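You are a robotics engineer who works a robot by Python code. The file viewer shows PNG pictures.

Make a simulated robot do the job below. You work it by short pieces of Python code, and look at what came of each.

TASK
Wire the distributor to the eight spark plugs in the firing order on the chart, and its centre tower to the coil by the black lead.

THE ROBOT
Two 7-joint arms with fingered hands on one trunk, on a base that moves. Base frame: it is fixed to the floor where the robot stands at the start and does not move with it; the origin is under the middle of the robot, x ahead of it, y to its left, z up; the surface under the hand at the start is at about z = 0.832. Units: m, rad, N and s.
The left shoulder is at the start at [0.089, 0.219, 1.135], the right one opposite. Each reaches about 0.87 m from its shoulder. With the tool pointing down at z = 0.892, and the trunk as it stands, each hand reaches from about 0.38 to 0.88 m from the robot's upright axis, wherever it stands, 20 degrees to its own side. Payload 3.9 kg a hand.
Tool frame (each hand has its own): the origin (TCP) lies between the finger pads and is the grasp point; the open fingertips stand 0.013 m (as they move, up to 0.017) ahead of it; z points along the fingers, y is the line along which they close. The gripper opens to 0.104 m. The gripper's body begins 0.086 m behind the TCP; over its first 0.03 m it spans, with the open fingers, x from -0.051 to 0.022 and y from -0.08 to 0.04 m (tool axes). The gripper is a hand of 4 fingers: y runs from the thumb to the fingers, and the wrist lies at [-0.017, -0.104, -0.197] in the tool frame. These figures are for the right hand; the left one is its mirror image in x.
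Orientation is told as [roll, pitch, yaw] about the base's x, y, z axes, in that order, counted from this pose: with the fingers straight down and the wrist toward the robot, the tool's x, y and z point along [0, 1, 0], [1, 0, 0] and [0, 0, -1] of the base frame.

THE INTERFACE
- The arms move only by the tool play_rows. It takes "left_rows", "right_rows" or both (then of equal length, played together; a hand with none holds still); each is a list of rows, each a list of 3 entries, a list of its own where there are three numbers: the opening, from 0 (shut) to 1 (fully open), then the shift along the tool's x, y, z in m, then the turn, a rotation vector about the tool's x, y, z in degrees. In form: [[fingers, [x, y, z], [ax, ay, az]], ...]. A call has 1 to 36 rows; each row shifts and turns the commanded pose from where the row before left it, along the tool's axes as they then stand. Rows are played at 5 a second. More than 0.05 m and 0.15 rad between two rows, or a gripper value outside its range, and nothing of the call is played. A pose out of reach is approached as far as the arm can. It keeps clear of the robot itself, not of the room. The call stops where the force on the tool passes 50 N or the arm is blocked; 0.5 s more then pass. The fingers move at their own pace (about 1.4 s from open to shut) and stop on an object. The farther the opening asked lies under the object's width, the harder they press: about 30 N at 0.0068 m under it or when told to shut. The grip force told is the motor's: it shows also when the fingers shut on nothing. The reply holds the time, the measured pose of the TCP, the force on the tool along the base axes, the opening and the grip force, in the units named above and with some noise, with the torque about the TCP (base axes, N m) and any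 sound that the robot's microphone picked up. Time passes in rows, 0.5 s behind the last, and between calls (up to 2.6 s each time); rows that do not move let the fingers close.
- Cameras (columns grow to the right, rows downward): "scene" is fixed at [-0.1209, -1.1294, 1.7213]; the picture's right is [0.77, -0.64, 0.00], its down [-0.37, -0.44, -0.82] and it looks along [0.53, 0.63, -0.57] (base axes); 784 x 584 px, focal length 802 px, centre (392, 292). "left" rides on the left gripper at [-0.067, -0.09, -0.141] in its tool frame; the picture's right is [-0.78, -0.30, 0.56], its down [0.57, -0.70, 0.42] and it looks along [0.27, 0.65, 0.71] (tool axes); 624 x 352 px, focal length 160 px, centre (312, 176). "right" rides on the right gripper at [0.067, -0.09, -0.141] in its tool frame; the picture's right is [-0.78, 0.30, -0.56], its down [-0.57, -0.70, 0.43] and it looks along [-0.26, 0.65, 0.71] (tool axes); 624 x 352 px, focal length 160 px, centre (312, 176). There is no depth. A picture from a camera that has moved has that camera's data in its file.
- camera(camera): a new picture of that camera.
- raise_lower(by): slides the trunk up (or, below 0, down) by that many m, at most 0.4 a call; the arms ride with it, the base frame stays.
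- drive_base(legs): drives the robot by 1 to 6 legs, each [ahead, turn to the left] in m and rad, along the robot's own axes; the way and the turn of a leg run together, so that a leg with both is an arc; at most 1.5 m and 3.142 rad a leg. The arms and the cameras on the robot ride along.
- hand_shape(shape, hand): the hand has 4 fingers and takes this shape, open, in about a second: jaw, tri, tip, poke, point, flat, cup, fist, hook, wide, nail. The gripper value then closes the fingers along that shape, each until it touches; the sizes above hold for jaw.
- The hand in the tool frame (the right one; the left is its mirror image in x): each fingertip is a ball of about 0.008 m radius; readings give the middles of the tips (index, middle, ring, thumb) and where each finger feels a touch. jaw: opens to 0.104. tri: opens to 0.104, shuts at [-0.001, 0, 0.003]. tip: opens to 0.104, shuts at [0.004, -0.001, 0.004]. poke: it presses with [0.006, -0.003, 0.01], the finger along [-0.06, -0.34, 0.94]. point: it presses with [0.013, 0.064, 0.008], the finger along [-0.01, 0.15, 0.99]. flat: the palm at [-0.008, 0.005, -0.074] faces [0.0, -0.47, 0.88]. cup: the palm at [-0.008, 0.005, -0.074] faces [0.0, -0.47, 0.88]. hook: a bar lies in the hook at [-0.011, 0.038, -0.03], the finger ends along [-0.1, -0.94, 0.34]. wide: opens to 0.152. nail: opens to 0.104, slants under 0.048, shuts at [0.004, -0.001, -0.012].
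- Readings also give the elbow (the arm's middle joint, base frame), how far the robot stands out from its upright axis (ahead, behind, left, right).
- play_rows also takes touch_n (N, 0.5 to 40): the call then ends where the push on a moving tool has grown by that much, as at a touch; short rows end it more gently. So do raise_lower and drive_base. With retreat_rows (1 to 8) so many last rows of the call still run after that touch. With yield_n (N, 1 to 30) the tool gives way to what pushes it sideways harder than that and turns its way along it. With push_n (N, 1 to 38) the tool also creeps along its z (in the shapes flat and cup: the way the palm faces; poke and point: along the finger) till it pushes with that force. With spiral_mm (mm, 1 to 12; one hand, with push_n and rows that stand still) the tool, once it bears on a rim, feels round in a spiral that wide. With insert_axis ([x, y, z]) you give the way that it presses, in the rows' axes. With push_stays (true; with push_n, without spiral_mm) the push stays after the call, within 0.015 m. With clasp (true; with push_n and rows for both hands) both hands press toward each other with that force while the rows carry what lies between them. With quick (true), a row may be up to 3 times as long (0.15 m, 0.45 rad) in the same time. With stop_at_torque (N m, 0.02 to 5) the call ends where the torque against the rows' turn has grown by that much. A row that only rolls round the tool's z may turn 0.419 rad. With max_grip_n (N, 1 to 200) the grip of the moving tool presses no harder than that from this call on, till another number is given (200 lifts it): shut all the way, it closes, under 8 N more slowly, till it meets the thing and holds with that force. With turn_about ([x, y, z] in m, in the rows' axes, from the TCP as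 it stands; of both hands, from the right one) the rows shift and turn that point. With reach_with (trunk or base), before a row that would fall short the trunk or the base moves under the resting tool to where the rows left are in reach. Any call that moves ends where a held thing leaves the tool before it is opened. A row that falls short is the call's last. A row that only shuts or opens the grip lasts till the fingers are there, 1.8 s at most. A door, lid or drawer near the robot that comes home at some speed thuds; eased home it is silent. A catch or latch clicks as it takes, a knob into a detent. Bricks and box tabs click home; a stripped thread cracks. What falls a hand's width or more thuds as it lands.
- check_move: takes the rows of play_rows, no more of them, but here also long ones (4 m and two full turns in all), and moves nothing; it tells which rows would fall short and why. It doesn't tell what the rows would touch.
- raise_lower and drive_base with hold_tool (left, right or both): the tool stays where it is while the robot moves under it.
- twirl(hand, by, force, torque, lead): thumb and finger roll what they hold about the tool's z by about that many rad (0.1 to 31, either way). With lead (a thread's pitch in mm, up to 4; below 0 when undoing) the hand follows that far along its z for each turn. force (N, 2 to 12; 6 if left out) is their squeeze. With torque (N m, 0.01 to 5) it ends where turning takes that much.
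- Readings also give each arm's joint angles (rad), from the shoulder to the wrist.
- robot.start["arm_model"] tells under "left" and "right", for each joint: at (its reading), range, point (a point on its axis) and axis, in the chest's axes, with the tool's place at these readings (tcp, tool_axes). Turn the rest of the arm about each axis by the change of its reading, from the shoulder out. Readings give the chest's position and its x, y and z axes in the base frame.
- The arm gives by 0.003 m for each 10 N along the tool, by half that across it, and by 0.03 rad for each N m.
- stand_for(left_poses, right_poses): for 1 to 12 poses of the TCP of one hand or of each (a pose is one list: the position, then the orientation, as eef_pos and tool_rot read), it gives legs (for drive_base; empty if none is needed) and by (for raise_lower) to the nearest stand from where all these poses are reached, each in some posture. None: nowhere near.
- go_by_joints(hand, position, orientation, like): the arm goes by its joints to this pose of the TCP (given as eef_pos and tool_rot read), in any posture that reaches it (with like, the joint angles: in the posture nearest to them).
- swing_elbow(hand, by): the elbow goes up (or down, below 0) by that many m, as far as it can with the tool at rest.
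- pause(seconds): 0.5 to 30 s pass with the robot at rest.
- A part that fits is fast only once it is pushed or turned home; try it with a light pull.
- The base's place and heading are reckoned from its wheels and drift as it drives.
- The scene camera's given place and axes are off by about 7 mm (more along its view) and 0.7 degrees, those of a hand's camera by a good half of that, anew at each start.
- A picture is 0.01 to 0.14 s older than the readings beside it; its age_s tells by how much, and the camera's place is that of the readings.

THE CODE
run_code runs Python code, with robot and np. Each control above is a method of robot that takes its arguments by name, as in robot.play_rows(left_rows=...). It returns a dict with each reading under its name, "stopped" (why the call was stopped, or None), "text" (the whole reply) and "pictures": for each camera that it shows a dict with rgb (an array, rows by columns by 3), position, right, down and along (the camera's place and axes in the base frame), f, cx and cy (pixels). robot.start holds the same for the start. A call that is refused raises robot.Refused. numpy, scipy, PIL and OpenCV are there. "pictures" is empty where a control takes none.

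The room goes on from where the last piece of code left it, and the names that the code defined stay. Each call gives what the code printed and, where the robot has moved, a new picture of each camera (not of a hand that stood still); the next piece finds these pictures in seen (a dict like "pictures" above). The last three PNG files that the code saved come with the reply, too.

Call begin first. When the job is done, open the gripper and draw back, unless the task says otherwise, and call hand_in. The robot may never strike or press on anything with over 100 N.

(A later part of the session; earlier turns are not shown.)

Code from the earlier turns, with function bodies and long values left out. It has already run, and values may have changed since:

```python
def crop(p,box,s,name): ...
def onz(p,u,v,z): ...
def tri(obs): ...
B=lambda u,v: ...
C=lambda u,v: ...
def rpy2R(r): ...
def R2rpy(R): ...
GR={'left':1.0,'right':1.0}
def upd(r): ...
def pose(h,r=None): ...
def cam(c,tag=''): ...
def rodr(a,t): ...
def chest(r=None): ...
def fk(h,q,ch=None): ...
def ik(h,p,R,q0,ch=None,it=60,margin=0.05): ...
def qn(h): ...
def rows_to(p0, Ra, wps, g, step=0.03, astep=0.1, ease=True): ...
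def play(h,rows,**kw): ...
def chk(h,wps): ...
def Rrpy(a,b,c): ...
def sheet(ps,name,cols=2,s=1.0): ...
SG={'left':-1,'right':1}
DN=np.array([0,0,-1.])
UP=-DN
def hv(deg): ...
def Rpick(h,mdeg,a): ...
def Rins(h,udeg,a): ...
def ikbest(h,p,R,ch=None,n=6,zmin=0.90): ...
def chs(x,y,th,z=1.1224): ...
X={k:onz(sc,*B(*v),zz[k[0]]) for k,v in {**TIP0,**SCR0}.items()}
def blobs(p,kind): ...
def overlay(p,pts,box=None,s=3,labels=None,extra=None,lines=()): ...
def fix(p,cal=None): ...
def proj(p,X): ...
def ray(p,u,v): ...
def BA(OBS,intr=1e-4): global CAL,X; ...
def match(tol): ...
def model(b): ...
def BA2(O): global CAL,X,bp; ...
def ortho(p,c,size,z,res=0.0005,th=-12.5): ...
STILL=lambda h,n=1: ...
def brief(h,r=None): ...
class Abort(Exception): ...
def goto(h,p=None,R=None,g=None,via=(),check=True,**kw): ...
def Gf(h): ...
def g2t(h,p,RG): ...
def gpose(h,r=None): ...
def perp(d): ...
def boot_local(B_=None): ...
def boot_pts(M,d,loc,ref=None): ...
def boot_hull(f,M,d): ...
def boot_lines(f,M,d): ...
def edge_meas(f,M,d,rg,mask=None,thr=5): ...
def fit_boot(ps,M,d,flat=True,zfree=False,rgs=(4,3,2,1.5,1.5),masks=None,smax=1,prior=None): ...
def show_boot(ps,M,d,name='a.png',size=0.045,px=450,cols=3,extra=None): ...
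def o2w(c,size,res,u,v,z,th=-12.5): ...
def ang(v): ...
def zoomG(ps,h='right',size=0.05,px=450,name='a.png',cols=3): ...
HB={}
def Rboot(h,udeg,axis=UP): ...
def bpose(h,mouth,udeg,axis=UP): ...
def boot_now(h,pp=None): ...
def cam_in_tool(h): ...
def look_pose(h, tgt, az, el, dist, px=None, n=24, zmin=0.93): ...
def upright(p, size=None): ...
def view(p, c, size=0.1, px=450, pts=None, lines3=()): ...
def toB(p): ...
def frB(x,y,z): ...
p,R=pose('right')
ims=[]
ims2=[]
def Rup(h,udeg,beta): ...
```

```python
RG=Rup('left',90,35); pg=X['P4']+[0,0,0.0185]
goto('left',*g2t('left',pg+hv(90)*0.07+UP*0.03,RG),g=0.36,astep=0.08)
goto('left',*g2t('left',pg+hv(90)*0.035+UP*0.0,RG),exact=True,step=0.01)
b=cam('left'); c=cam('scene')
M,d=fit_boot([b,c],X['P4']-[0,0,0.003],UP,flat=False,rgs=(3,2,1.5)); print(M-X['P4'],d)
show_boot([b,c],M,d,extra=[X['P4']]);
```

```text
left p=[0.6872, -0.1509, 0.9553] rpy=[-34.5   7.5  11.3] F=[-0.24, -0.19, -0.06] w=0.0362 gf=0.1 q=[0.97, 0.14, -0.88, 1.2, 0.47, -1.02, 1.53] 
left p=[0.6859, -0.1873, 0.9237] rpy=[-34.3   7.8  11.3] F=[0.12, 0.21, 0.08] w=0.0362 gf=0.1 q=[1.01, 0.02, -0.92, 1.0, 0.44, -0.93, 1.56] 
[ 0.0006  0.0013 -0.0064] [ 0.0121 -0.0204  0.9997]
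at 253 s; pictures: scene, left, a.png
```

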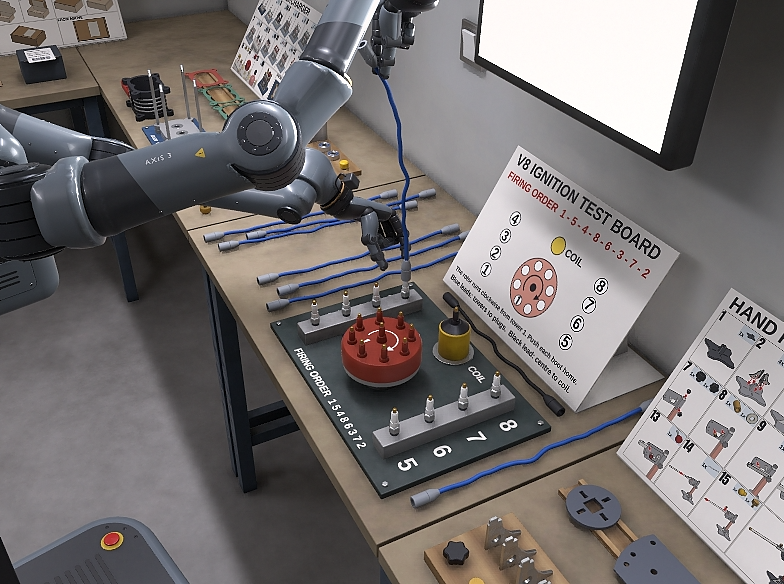

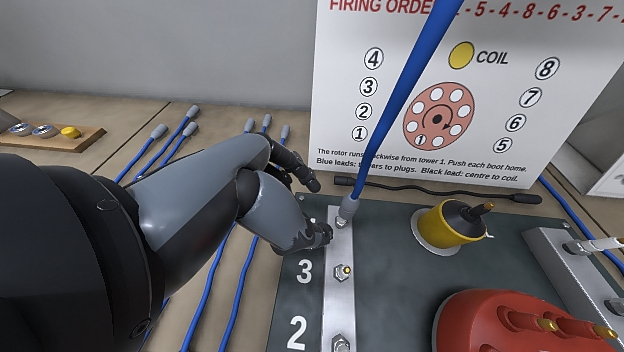

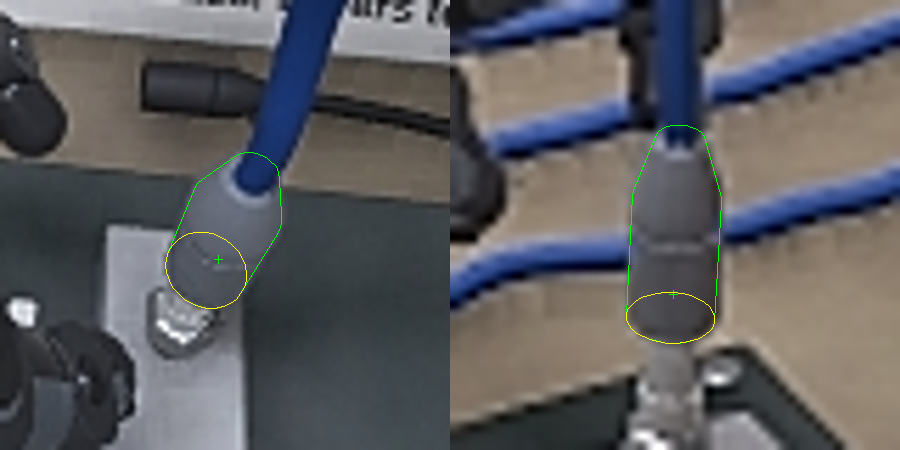

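```python
pg=X['P4']+[0.0003,0.0005,0.015]
goto('left',*g2t('left',pg,RG),exact=True,step=0.008)
L1=cam('left'); C1=cam('scene')
GR['left']=0.0
r=play('left',STILL('left',4),max_grip_n=20); brief('left'); print(r['left_fingertips'])
L2=cam('left'); C2=cam('scene')
p,R=pose('right'); goto('right',p+[0,0,-0.025],R,step=0.005,quiet=True)
def shift(h,v,n=1,still=2,**kw):
    R=pose(h)[1]; dv=[float(x) for x in R.T@np.array(v)/n]
    return play(h,[[float(GR[h]),dv,[0,0,0]]]*n+STILL(h,still),**kw)
for i in range(5):
    r=shift('left',[0,0,-0.002],2,3)
    print(round(gpose('left')[0][2]-X['P4'][2],4),r.get('left_mean force'),r['left_fingertips'][0],r['left_fingertips'][3],r['left_grip_width'],r.get('heard'),r['stopped'])
    if r['stopped'] or r['left_mean force'][2]>15: break
L3=cam('left'); C3=cam('scene')
sheet([view(q,X['P4'],0.045) for q in (L1,L2,L3,C1,C2,C3)],'a.png',3)
```

```text
left p=[0.6874, -0.2209, 0.9222] rpy=[-34.5   7.7  11.3] F=[-0.37, 0.07, -0.24] w=0.0362 gf=0.1 q=[1.14, -0.04, -1.07, 0.85, 0.54, -0.83, 1.66] 
left p=[0.6868, -0.2228, 0.9223] rpy=[-34.7   7.8  11.2] F=[-1.33, -0.09, 0.43] w=0.0119 gf=19.7 q=[1.14, -0.04, -1.07, 0.85, 0.55, -0.84, 1.65] {'left_touch': [[-0.0074, 0.008, 0.0018], None, None, [0.0009, -0.0084, 0.0019]]}
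[[-0.0086, 0.0119, 0.0032], [0.0108, -0.0026, -0.0558], [0.0302, -0.0059, -0.0628], [0.0035, -0.0132, 0.0014]]
0.0142 [-1.22, 0.32, 2.75] [-0.0086, 0.0119, 0.0032] [-0.0007, -0.0148, 0.0023] 0.0117 None None
0.0113 [-2.47, 0.26, 1.9] [-0.0086, 0.0119, 0.0032] [-0.0007, -0.0148, 0.0023] 0.0117 None None
0.009 [-2.95, 0.05, 4.03] [-0.0086, 0.0119, 0.0032] [-0.0007, -0.0148, 0.0023] 0.0118 None None
0.0086 [-1.65, 0.14, 5.03] [-0.0086, 0.0119, 0.0032] [-0.0007, -0.0148, 0.0023] 0.0118 None None
0.0073 [-2.73, 0.14, 4.54] [-0.0086, 0.0119, 0.0032] [-0.0005, -0.0142, 0.0035] 0.0118 None None
at 266 s; pictures: scene, right, left, a.png
```

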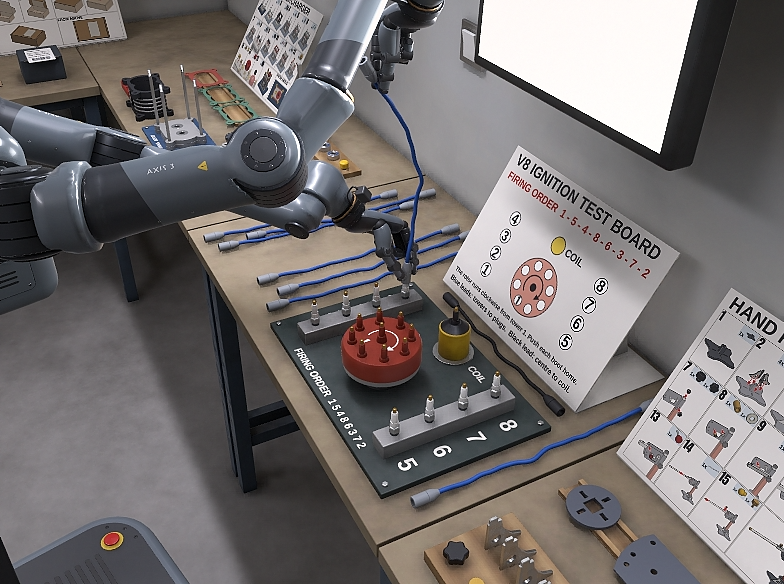

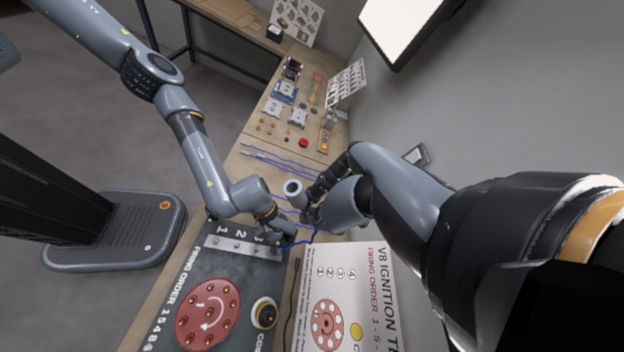

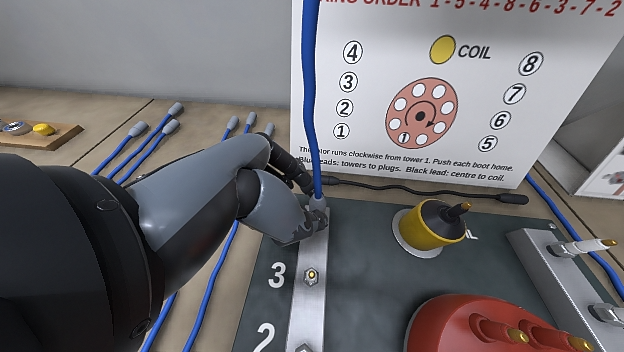

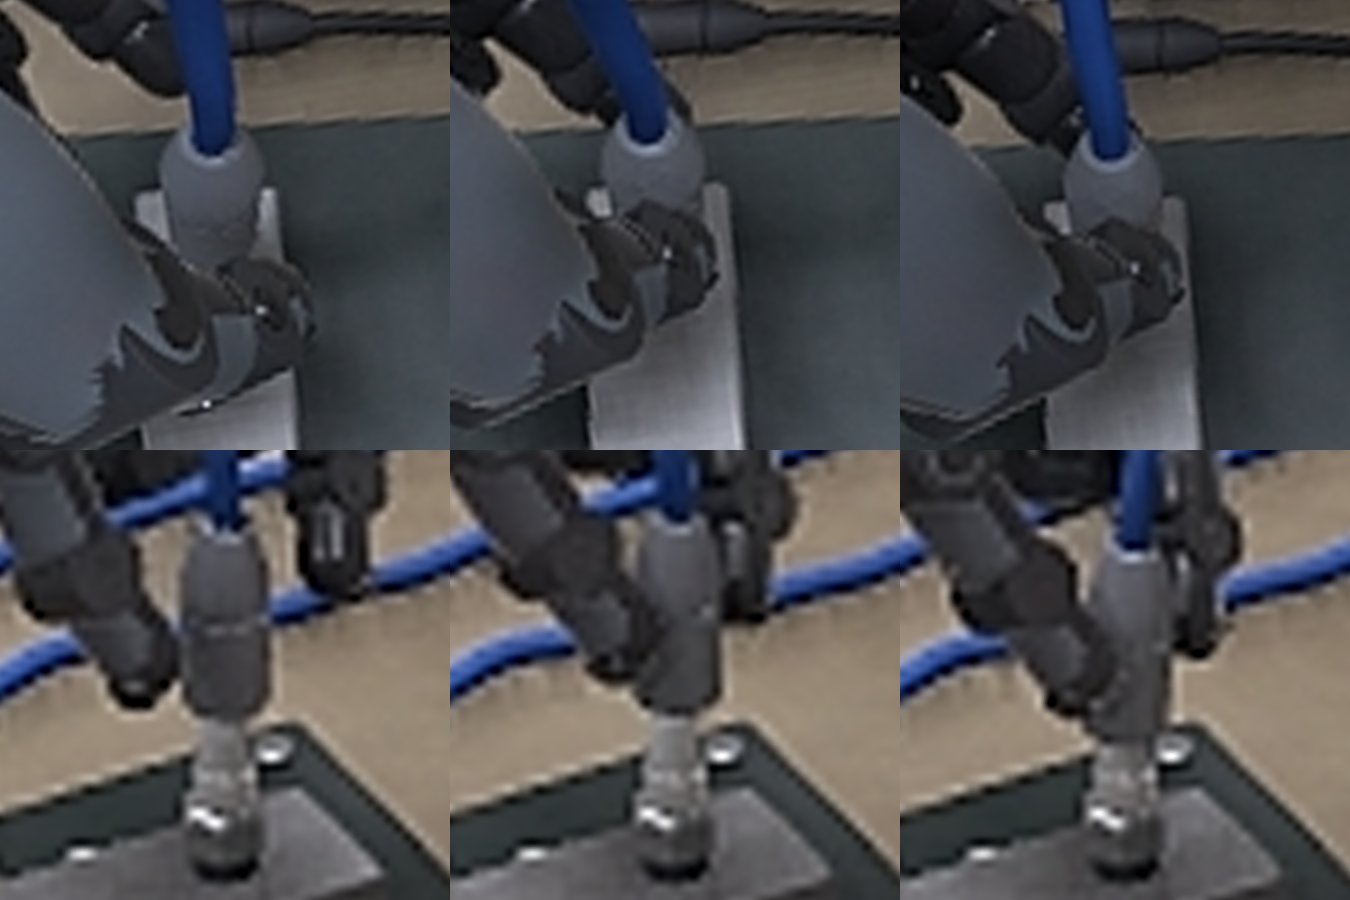

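```python
shift('left',[-0.0008,0,0])
for i in range(8):
    r=shift('left',[0,0,-0.0015],2,3)
    print(round(gpose('left')[0][2]-X['P4'][2],4),r.get('left_mean force'),r['left_fingertips'][0],r['left_fingertips'][3],r['left_grip_width'],r.get('heard'),r['stopped'])
    if r['stopped'] or r['left_mean force'][2]>15: break
L3=cam('left'); C3=cam('scene')
sheet([view(q,X['P4'],0.045) for q in (L3,C3)],'a.png',2)
```

```text
0.0067 [-0.52, -0.09, 5.1] [-0.0086, 0.0119, 0.0032] [-0.0005, -0.0142, 0.0035] 0.0118 None None
0.0063 [-0.63, 0.47, 6.42] [-0.0086, 0.0119, 0.0032] [-0.0005, -0.0142, 0.0035] 0.0118 None None
0.0056 [-0.89, 0.25, 7.96] [-0.0086, 0.0119, 0.0032] [-0.0005, -0.0142, 0.0035] 0.0117 None None
0.0054 [-1.23, 0.07, 9.93] [-0.008, 0.012, 0.0037] [-0.0004, -0.013, 0.0027] 0.0113 None None
0.0054 [-0.72, -0.44, 11.42] [-0.008, 0.012, 0.0037] [-0.0011, -0.0135, 0.0022] 0.0113 None None
0.0049 [-1.1, 0.36, 12.96] [-0.008, 0.012, 0.0037] [0.0001, -0.0129, 0.0023] 0.0112 None None
0.0043 [-2.19, -0.39, 14.27] [-0.008, 0.012, 0.0037] [0.0001, -0.0129, 0.0023] 0.0112 None None
0.0007 [-2.22, -0.82, 11.46] [-0.008, 0.012, 0.0037] [0.0018, -0.0126, 0.0018] 0.0113 snap None
at 276 s; pictures: scene, left, a.png
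```

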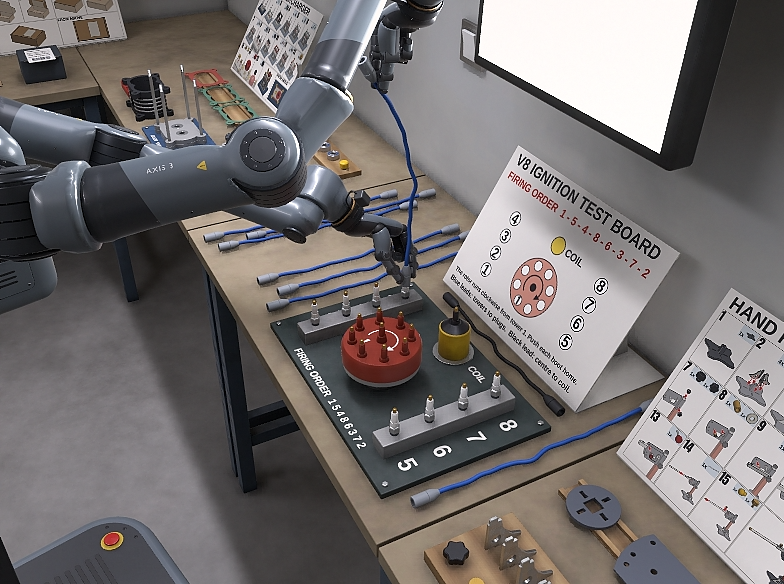

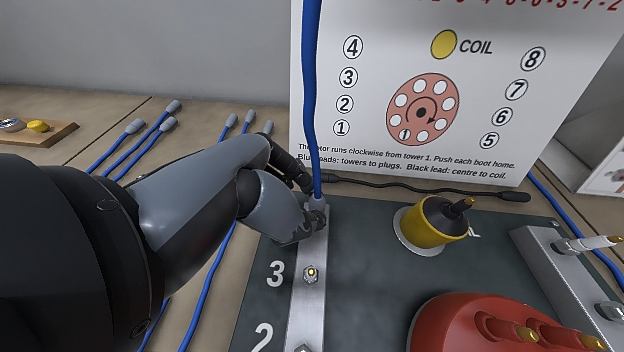

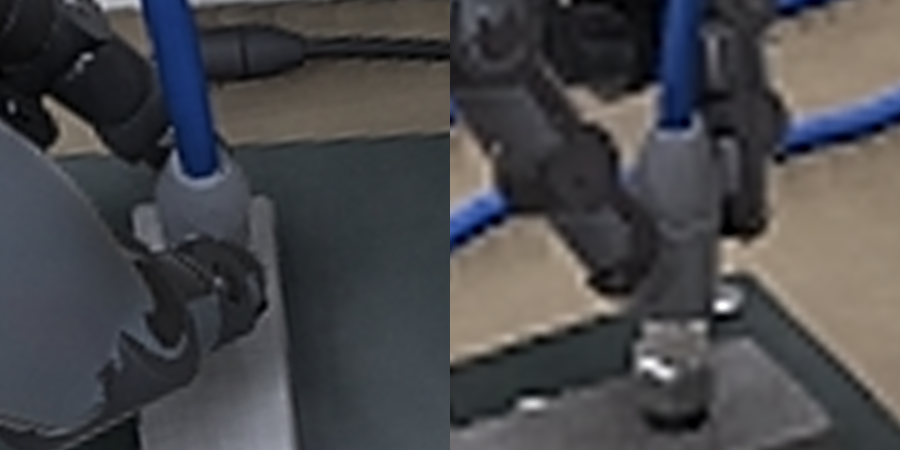

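```python
def st(h,k,r): print(round(gpose(h)[0][2]-X[k][2],4),r.get(h+'_mean force'),r[h+'_fingertips'][0],r[h+'_fingertips'][3],r[h+'_grip_width'],r.get('heard'),r['stopped'])
for dz in (-0.0015,-0.0015,0.004,0.004,0.003,0.002,0.002):
    r=shift('left',[0,0,dz],2,3); st('left','P4',r)
    if r['left_mean force'][2]<-3: break
r=shift('left',[0,0,-0.002],2,3); st('left','P4',r)
GR['left']=0.36; play('left',STILL('left',3))
pg,RG=gpose('left')
goto('left',*g2t('left',pg+hv(90)*0.05+UP*0.02,RG),step=0.01)
b=cam('left'); c=cam('scene')
M,d=fit_boot([b,c],X['P4']-[0,0,0.02],UP,flat=False,rgs=(3,2,1.5)); print(M-X['P4'],d)
show_boot([b,c],M,d,extra=[X['P4']]);
```

```text
-0.0018 [-1.58, -1.0, 12.03] [-0.0084, 0.0103, 0.0026] [-0.0006, -0.0144, 0.0018] 0.0127 None None
-0.002 [-1.2, -0.3, 13.25] [-0.0084, 0.0103, 0.0026] [-0.0006, -0.0144, 0.0018] 0.0128 None None
-0.0018 [-0.88, -0.41, 7.8] [-0.0084, 0.0103, 0.0026] [0.0, -0.014, 0.0032] 0.0128 None None
-0.0013 [-1.52, -1.25, 2.95] [-0.0084, 0.0103, 0.0026] [0.0, -0.014, 0.0032] 0.0126 None None
-0.0013 [-1.55, -1.76, 0.22] [-0.0084, 0.0103, 0.0026] [0.0, -0.014, 0.0032] 0.0126 None None
-0.001 [-2.61, -2.24, 0.24] [-0.0084, 0.0103, 0.0026] [0.0, -0.014, 0.0032] 0.0125 None None
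-0.0001 [-2.03, -1.99, -1.06] [-0.0084, 0.0103, 0.0026] [0.0017, -0.0145, 0.0036] 0.0125 None None
-0.0002 [-3.1, -0.78, -0.17] [-0.0084, 0.0103, 0.0026] [0.0017, -0.0145, 0.0036] 0.0124 None None
left p=[0.6853, -0.1703, 0.93] rpy=[-34.5   7.7  11.2] F=[-0.04, -0.16, -0.01] w=0.0378 gf=0.1 q=[1.1, 0.19, -1.15, 1.12, 0.6, -0.87, 1.71] 
[ 0.0005  0.0018 -0.0196] [ 0.0393 -0.0096  0.9992]
at 288 s; pictures: scene, left, a.png
```

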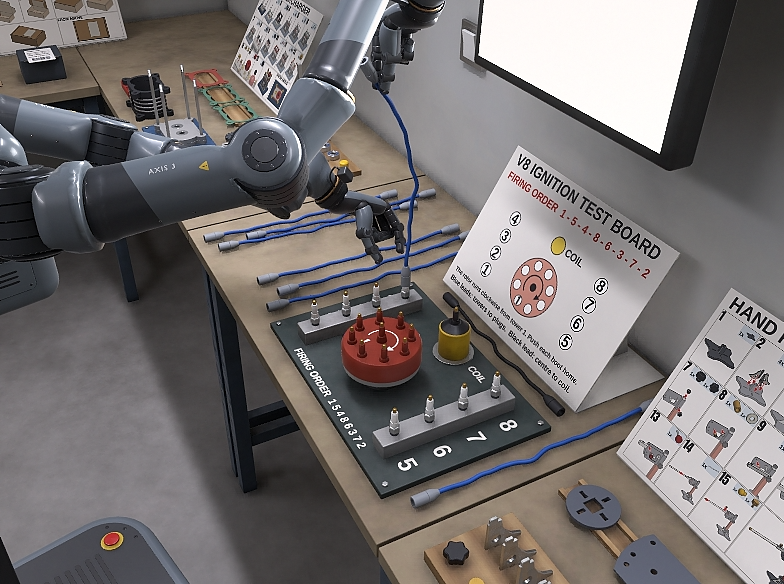

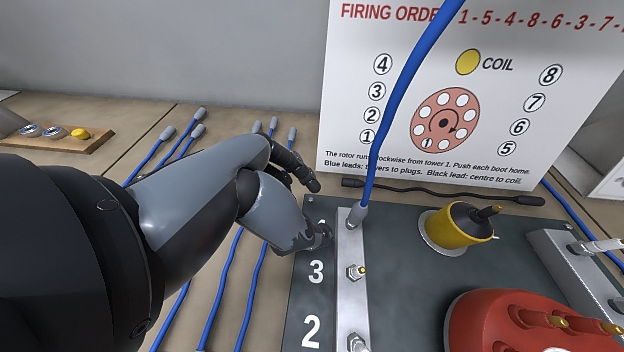

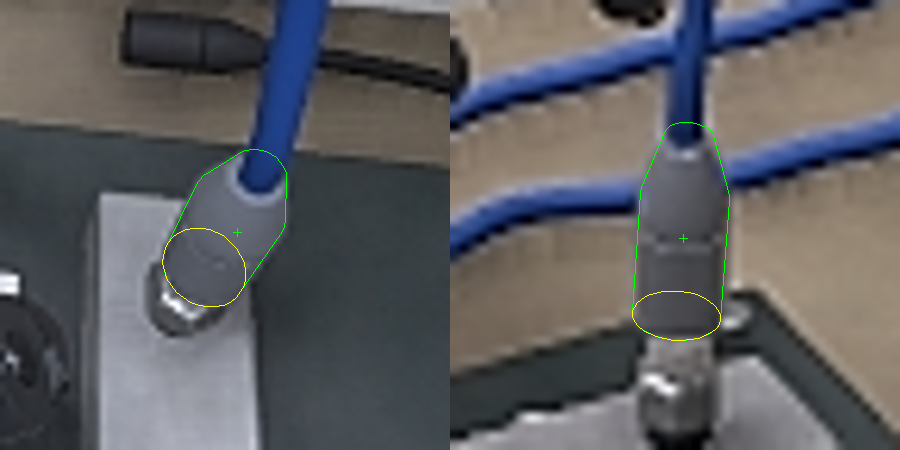

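```python
DONE={'P4':M.copy()}
pp,RR=look_pose('left',(X['P4']+X['T3'])/2+[0,0,0.10],122,18,0.36); print(pp,np.degrees(R2rpy(RR)))
goto('left',pp,RR)
J=X['P4']+[0,0,0.0224]; ims=[];ims2=[]
for az,hd,ht,t in ((195,0.09,0.30,0),(205,0.14,0.21,10),(212,0.15,0.13,20)):
    r=goto('right',*g2t('right',J+hv(az)*hd+UP*ht,Rpick('right',az,-t)),astep=0.06,step=0.012)
    b=cam('left'); c=cam('scene'); ctr=(X['P4']+X['T3'])/2+[0,0,0.15]
    ims.append(view(b,ctr,0.2,550)); ims2.append(view(c,ctr,0.2,550))
    if r['stopped']: break
sheet(ims+ims2,'a.png',len(ims))
```

```text
[ 0.5616 -0.0211  1.0135] [-48.6163 -12.1978   8.3251]
left p=[0.563, -0.0197, 1.0145] rpy=[-48.7 -12.2   8.3] F=[0.19, 0.16, -0.04] w=0.0378 gf=0.2 q=[0.54, 0.84, -0.97, 2.1, 0.0, -0.74, 1.94] 
right p=[0.6037, -0.2504, 1.2333] rpy=[ 0.  -0.5 91.1] F=[0.1, 0.03, -0.34] w=0.0002 gf=12.3 q=[1.29, 1.0, -0.47, 1.25, 1.93, -1.88, -0.89] 
right p=[0.5625, -0.2839, 1.1405] rpy=[ -9.9  -2.2 101.9] F=[-0.32, -0.43, 0.1] w=0.0002 gf=12.3 q=[0.84, 1.18, -0.29, 1.6, 2.01, -1.7, -1.18] 
right p=[0.5614, -0.3053, 1.0643] rpy=[-19.4  -4.9 108.6] F=[-0.65, 0.09, 0.09] w=0.0002 gf=12.0 q=[0.6, 1.19, -0.22, 1.62, 2.02, -1.58, -1.52]
at 298 s; pictures: scene, right, left, a.png
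```

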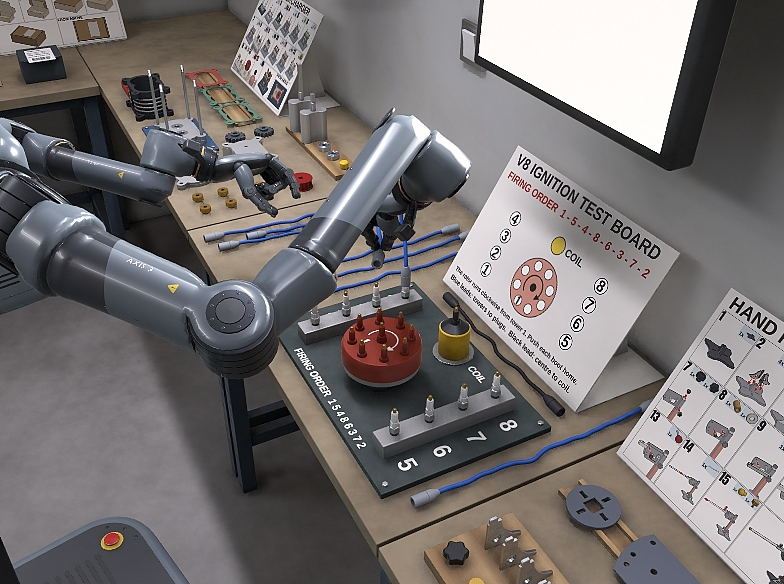

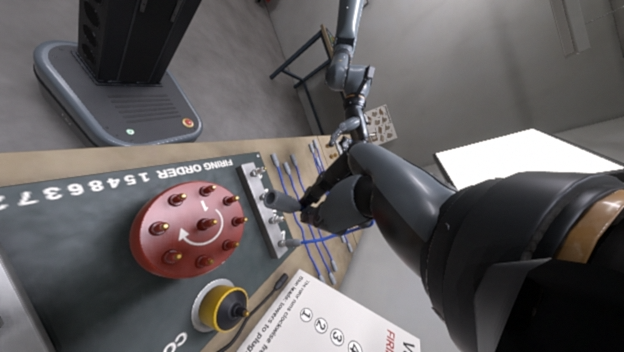

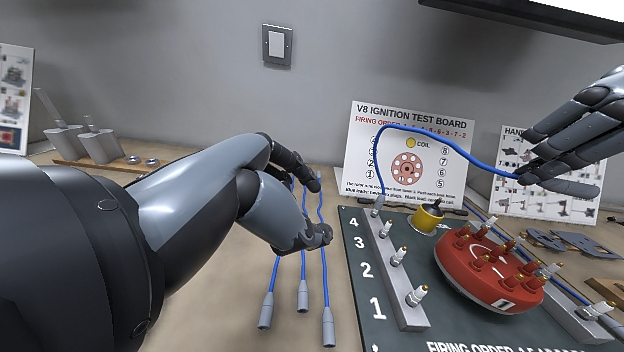

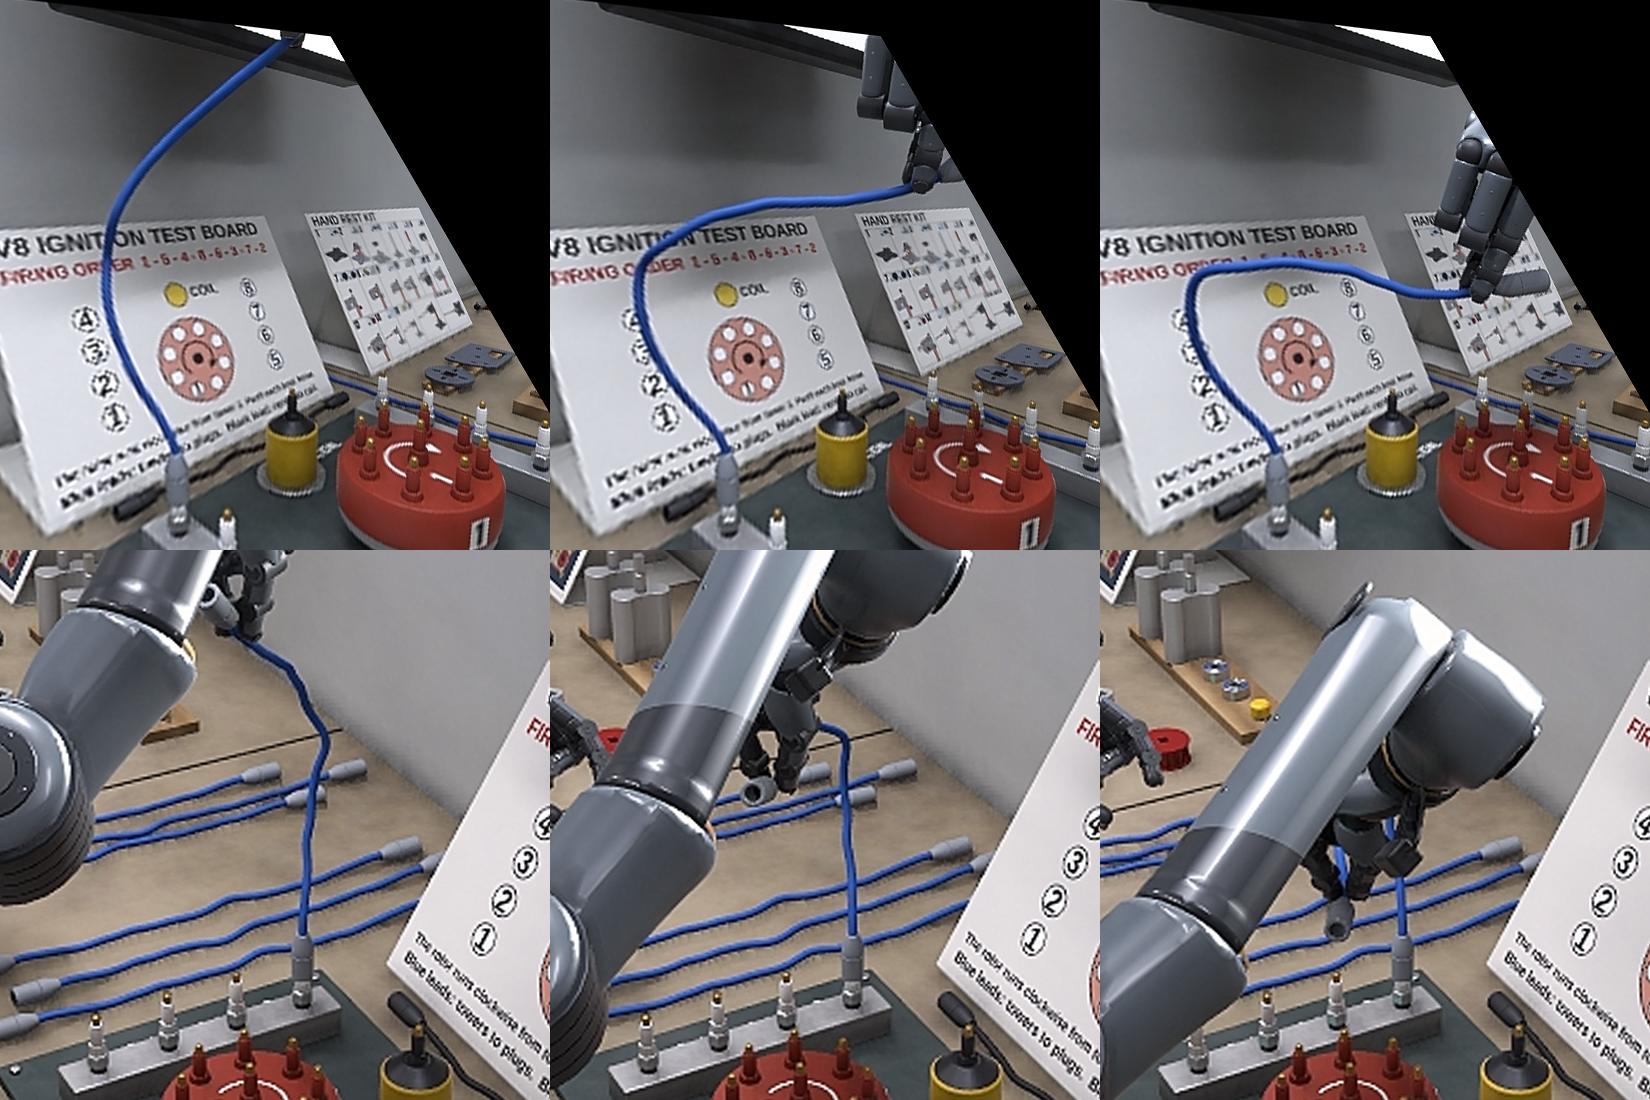

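```python
ims=[]
for gN in (6,3.5):
    r=play('right',STILL('right',6),max_grip_n=gN); brief('right'); print(r['right_fingertips'])
    b=cam('left'); a=cam('right'); ims+=[view(b,gpose('right')[0]+[0.03,0.02,0],0.14),view(a,gpose('right')[0],0.07)]
    if r['stopped']: break
sheet(ims,'a.png',2)
```

```text
right p=[0.5615, -0.3052, 1.0642] rpy=[-19.3  -4.9 108.6] F=[-0.2, -0.12, 0.08] w=0.0002 gf=6.1 q=[0.6, 1.19, -0.22, 1.62, 2.02, -1.58, -1.52] 
[[0.0068, 0.0068, 0.0043], [-0.0121, -0.0023, -0.0571], [-0.0304, -0.0051, -0.0641], [-0.0015, -0.0068, 0.0034]]
right p=[0.5616, -0.3053, 1.0642] rpy=[-19.3  -4.9 108.6] F=[-0.38, -0.07, -0.13] w=0.0002 gf=3.0 q=[0.6, 1.19, -0.22, 1.62, 2.02, -1.58, -1.52] 
[[0.0074, 0.0008, 0.0026], [-0.0116, -0.0045, -0.0541], [-0.0299, -0.006, -0.0611], [-0.0016, -0.0117, 0.0038]]
at 301 s; pictures: scene, a.png
```

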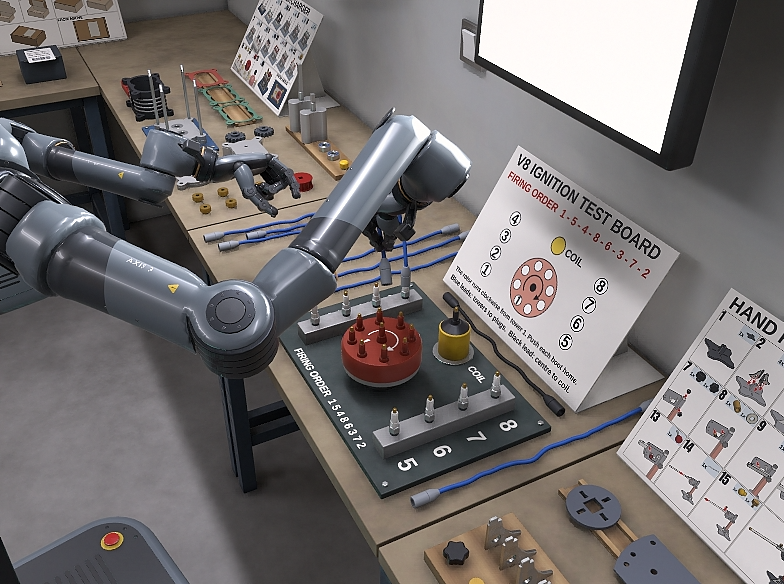

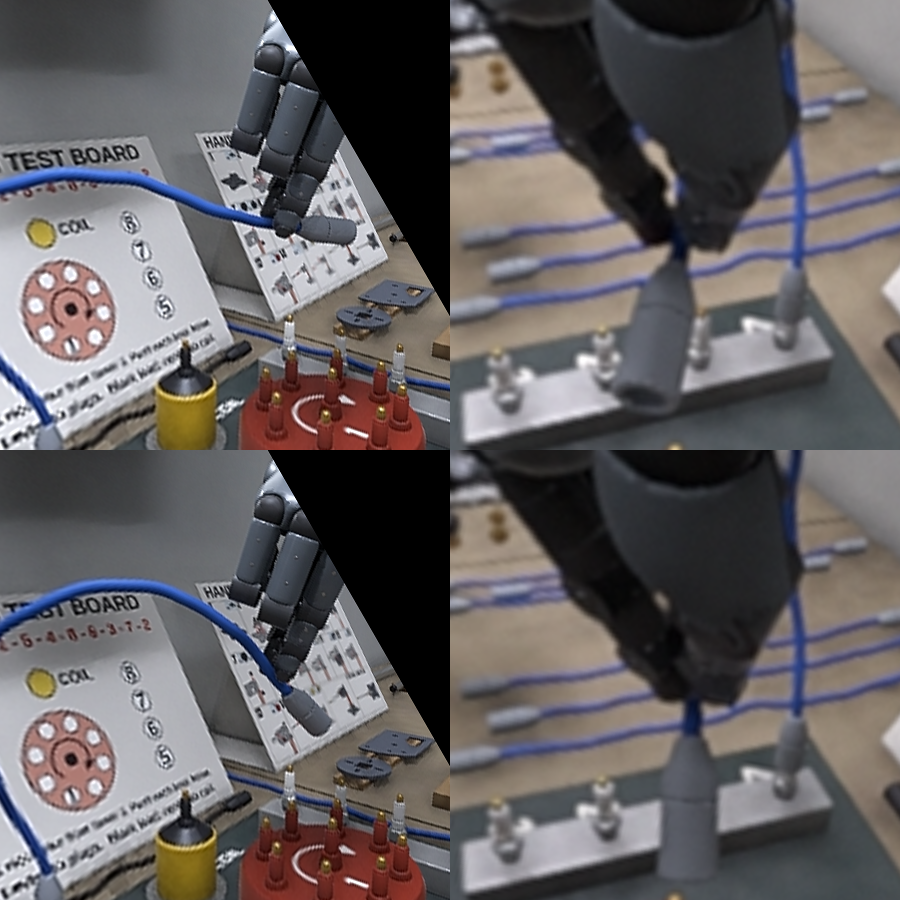

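```python
r=play('right',STILL('right',6),max_grip_n=14); brief('right'); print(r['right_fingertips'])
def meas_boot(h,ps,M0,d0,show=True,**kw):
    M,d=fit_boot(ps,M0,d0,flat=False,**kw); p,R=pose(h); HB[h]=(R.T@(M-p),R.T@d)
    print('mouth',M,'axis',d,'in tool',*HB[h])
    if show: show_boot(ps,M,d)
    return M,d
a=cam('right'); b=cam('left'); c=cam('scene')
pg,RG=gpose('right'); d0=-(hv(212)*np.cos(np.radians(47))+DN*np.sin(np.radians(47)))
M,d=meas_boot('right',[a,b,c],pg-d0*0.058,d0,rgs=(6,5,4,3,2,1.5))
```

```text
right p=[0.5616, -0.3052, 1.0641] rpy=[-19.3  -4.9 108.6] F=[-0.03, -0.04, -0.23] w=0.0002 gf=13.6 q=[0.6, 1.19, -0.22, 1.62, 2.02, -1.58, -1.52] 
[[0.007, -0.0007, 0.0034], [-0.0113, -0.0041, -0.047], [-0.0303, -0.0069, -0.0549], [-0.0046, -0.0033, 0.0034]]
mouth [ 0.5256 -0.3251  1.0163] axis [0.5624 0.3847 0.7319] in tool [ 0.0538 -0.0113  0.031 ] [-0.8549  0.2463 -0.4566]
at 305 s; pictures: scene, a.png
```

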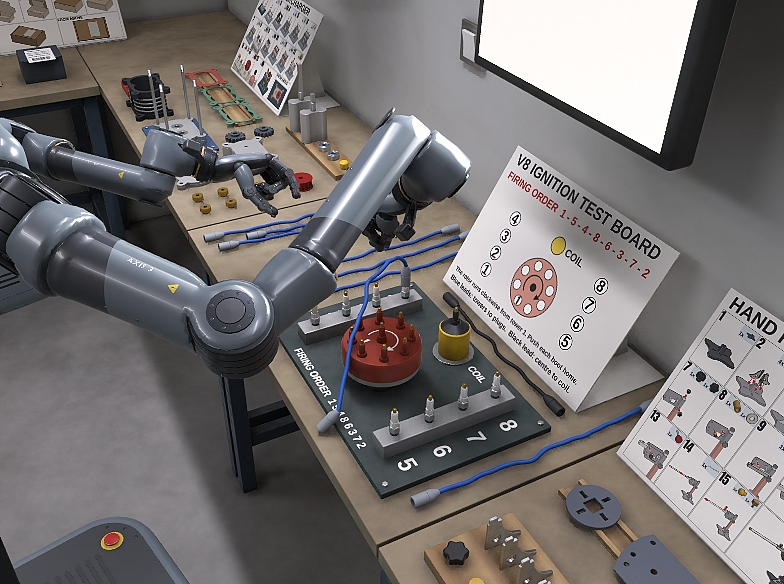

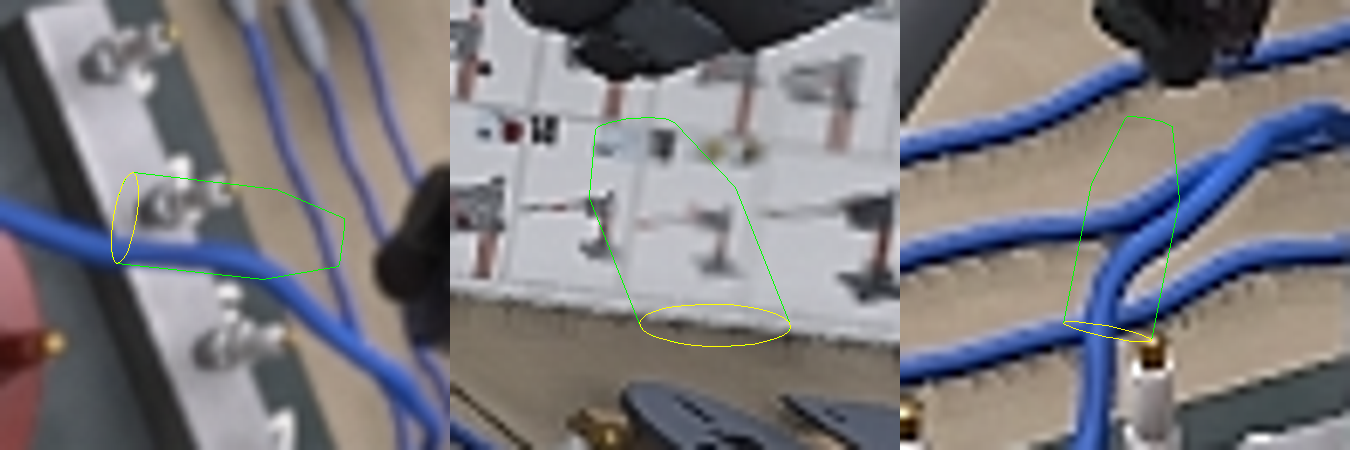

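```python
crop(c,(280,230,460,460),5,'b.png')
sheet([view(q,[0.43,-0.35,0.84],0.09,500) for q in (a,b,c)],'a.png',3)
```

```text
at 305 s; pictures: b.png, a.png
```

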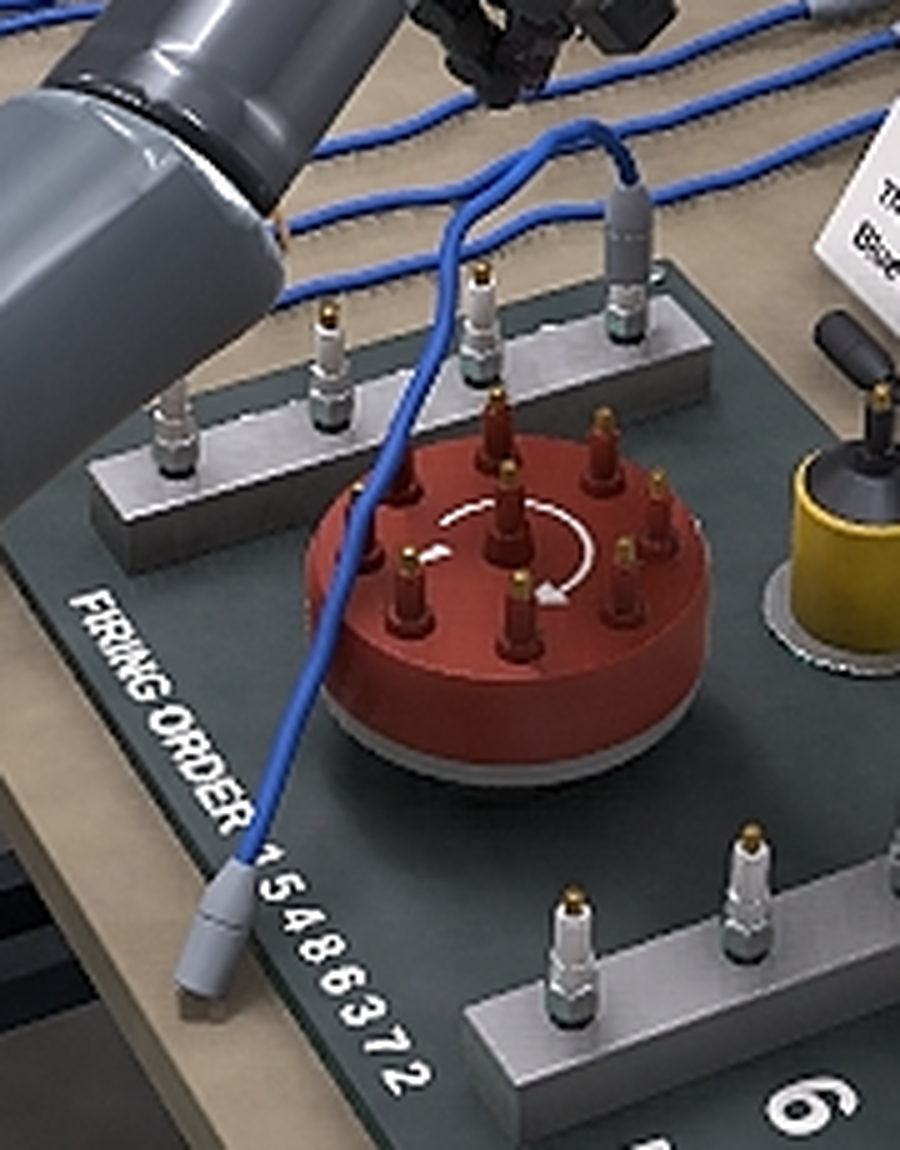

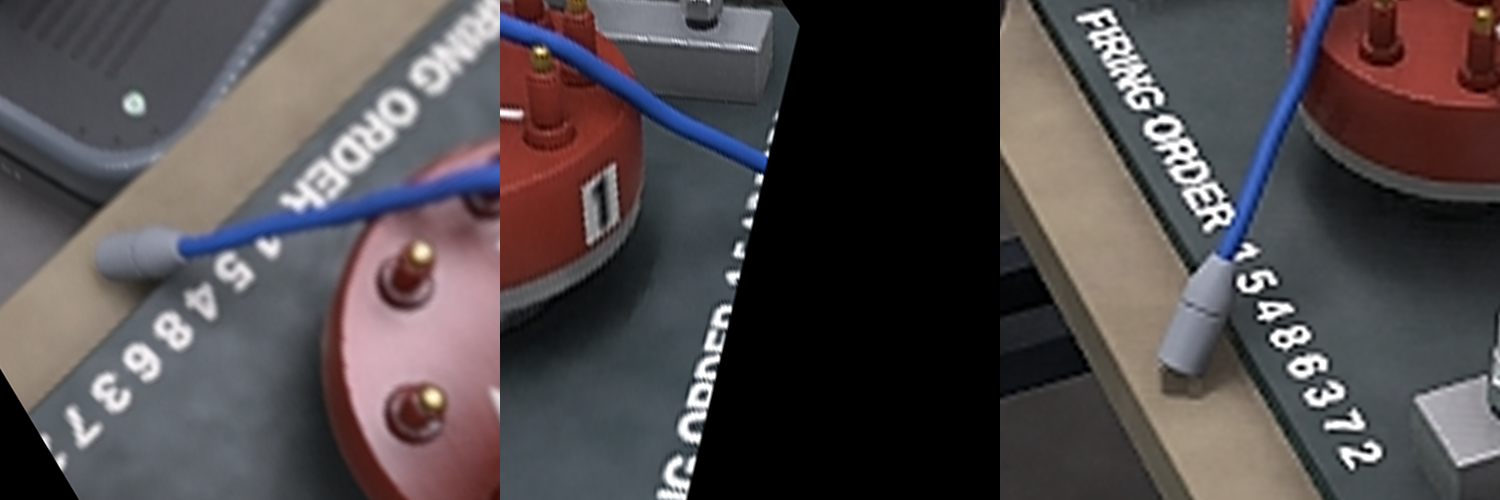

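```python
def vray(v,u_,v_): return (v,u_,v_)
va,vc=view(a,[0.43,-0.35,0.84],0.09,500),view(c,[0.43,-0.35,0.84],0.09,500)
Mm=tri([(va,108,257),(vc,181,362)]); Jn=tri([(va,180,246),(vc,225,260)]); print(Mm,Jn,np.linalg.norm(Jn-Mm))
GR['right']=0.36
goto('right',np.array([0.47,-0.42,1.02]),Rrpy(0,0,70),g=0.36)
a2=cam('right')
M,d=fit_boot([a,a2,c],Mm,Jn-Mm,flat=False); print(M,toB(M),d,ang(-d),np.degrees(np.arcsin(d[2])))
show_boot([a,a2,c],M,d);
```

```text
[ 0.3838 -0.3756  0.8295] [ 0.4105 -0.3645  0.8559] 0.039139840711694844
right p=[0.4719, -0.4191, 1.0204] rpy=[-0.1  0.1 70.6] F=[0.11, -0.18, -0.17] w=0.0367 gf=0.1 q=[0.0, 1.55, 0.07, 1.78, 2.12, -1.32, -1.08] 
[ 0.3855 -0.3748  0.8245] [ 0.4577 -0.2823  0.8245] [0.6088 0.2245 0.7609] -159.75554274949636 49.54372766110452
at 310 s; pictures: scene, right, a.png
```

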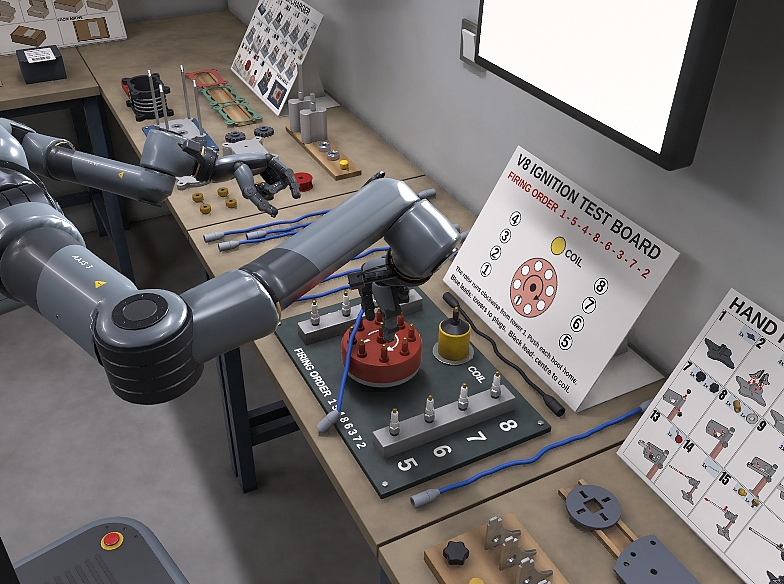

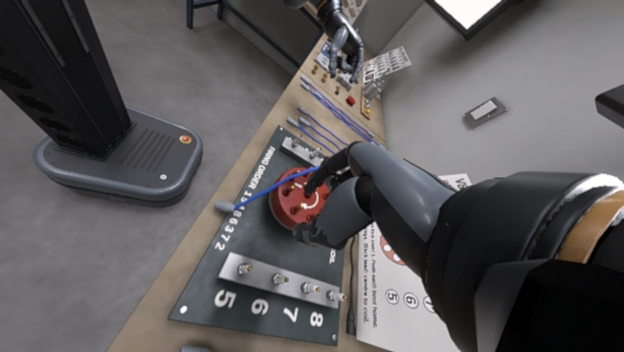

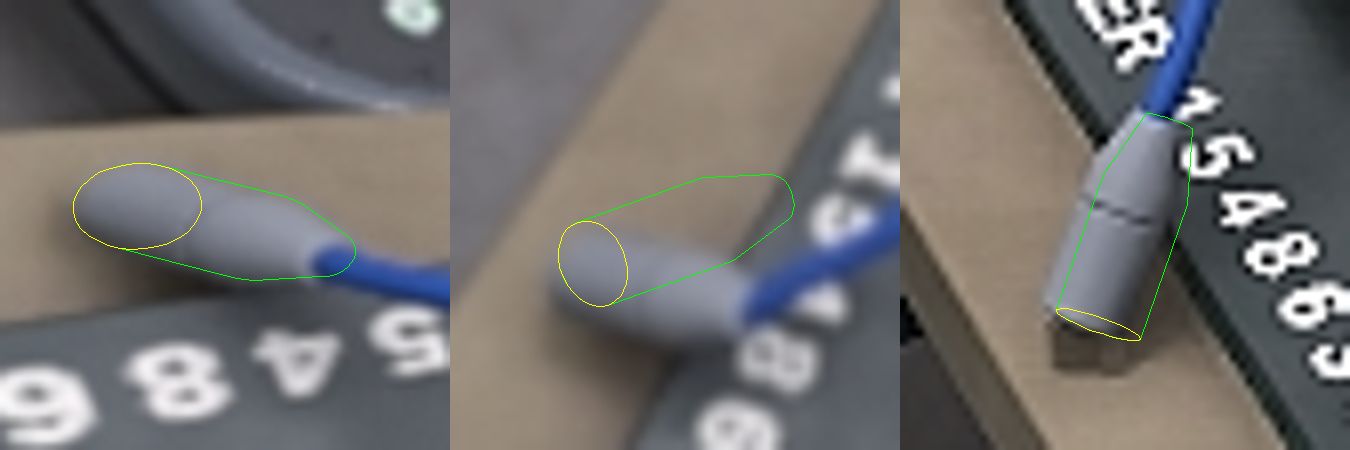

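```python
pp,RR=look_pose('left',[0.50,-0.32,0.88],120,25,0.36); goto('left',pp,RR)
a3=cam('right'); b=cam('left'); c=cam('scene')
M,d=fit_boot([a3,b,c],[0.382,-0.376,0.831],hv(25)+UP*0.3,flat=False,rgs=(5,4,3,2,1.5)); print(M,toB(M),d,ang(-d),np.degrees(np.arcsin(d[2])))
show_boot([a3,b,c,a],M,d,cols=4)
sheet([view(b,[0.55,-0.3,0.9],0.22,1000)],'b.png',1)
```

```text
left p=[0.4763, -0.0744, 0.9285] rpy=[-32.  -25.6  -6.6] F=[-0.41, 0.23, -0.46] w=0.0378 gf=0.1 q=[0.42, 0.71, -1.21, 2.05, -0.5, -0.77, 1.83] 
[ 0.381  -0.3822  0.835 ] [ 0.4548 -0.2904  0.835 ] [ 0.9455  0.3204 -0.0582] -161.27998846292786 -3.334622836955551
at 311 s; pictures: scene, left, a.png, b.png
```

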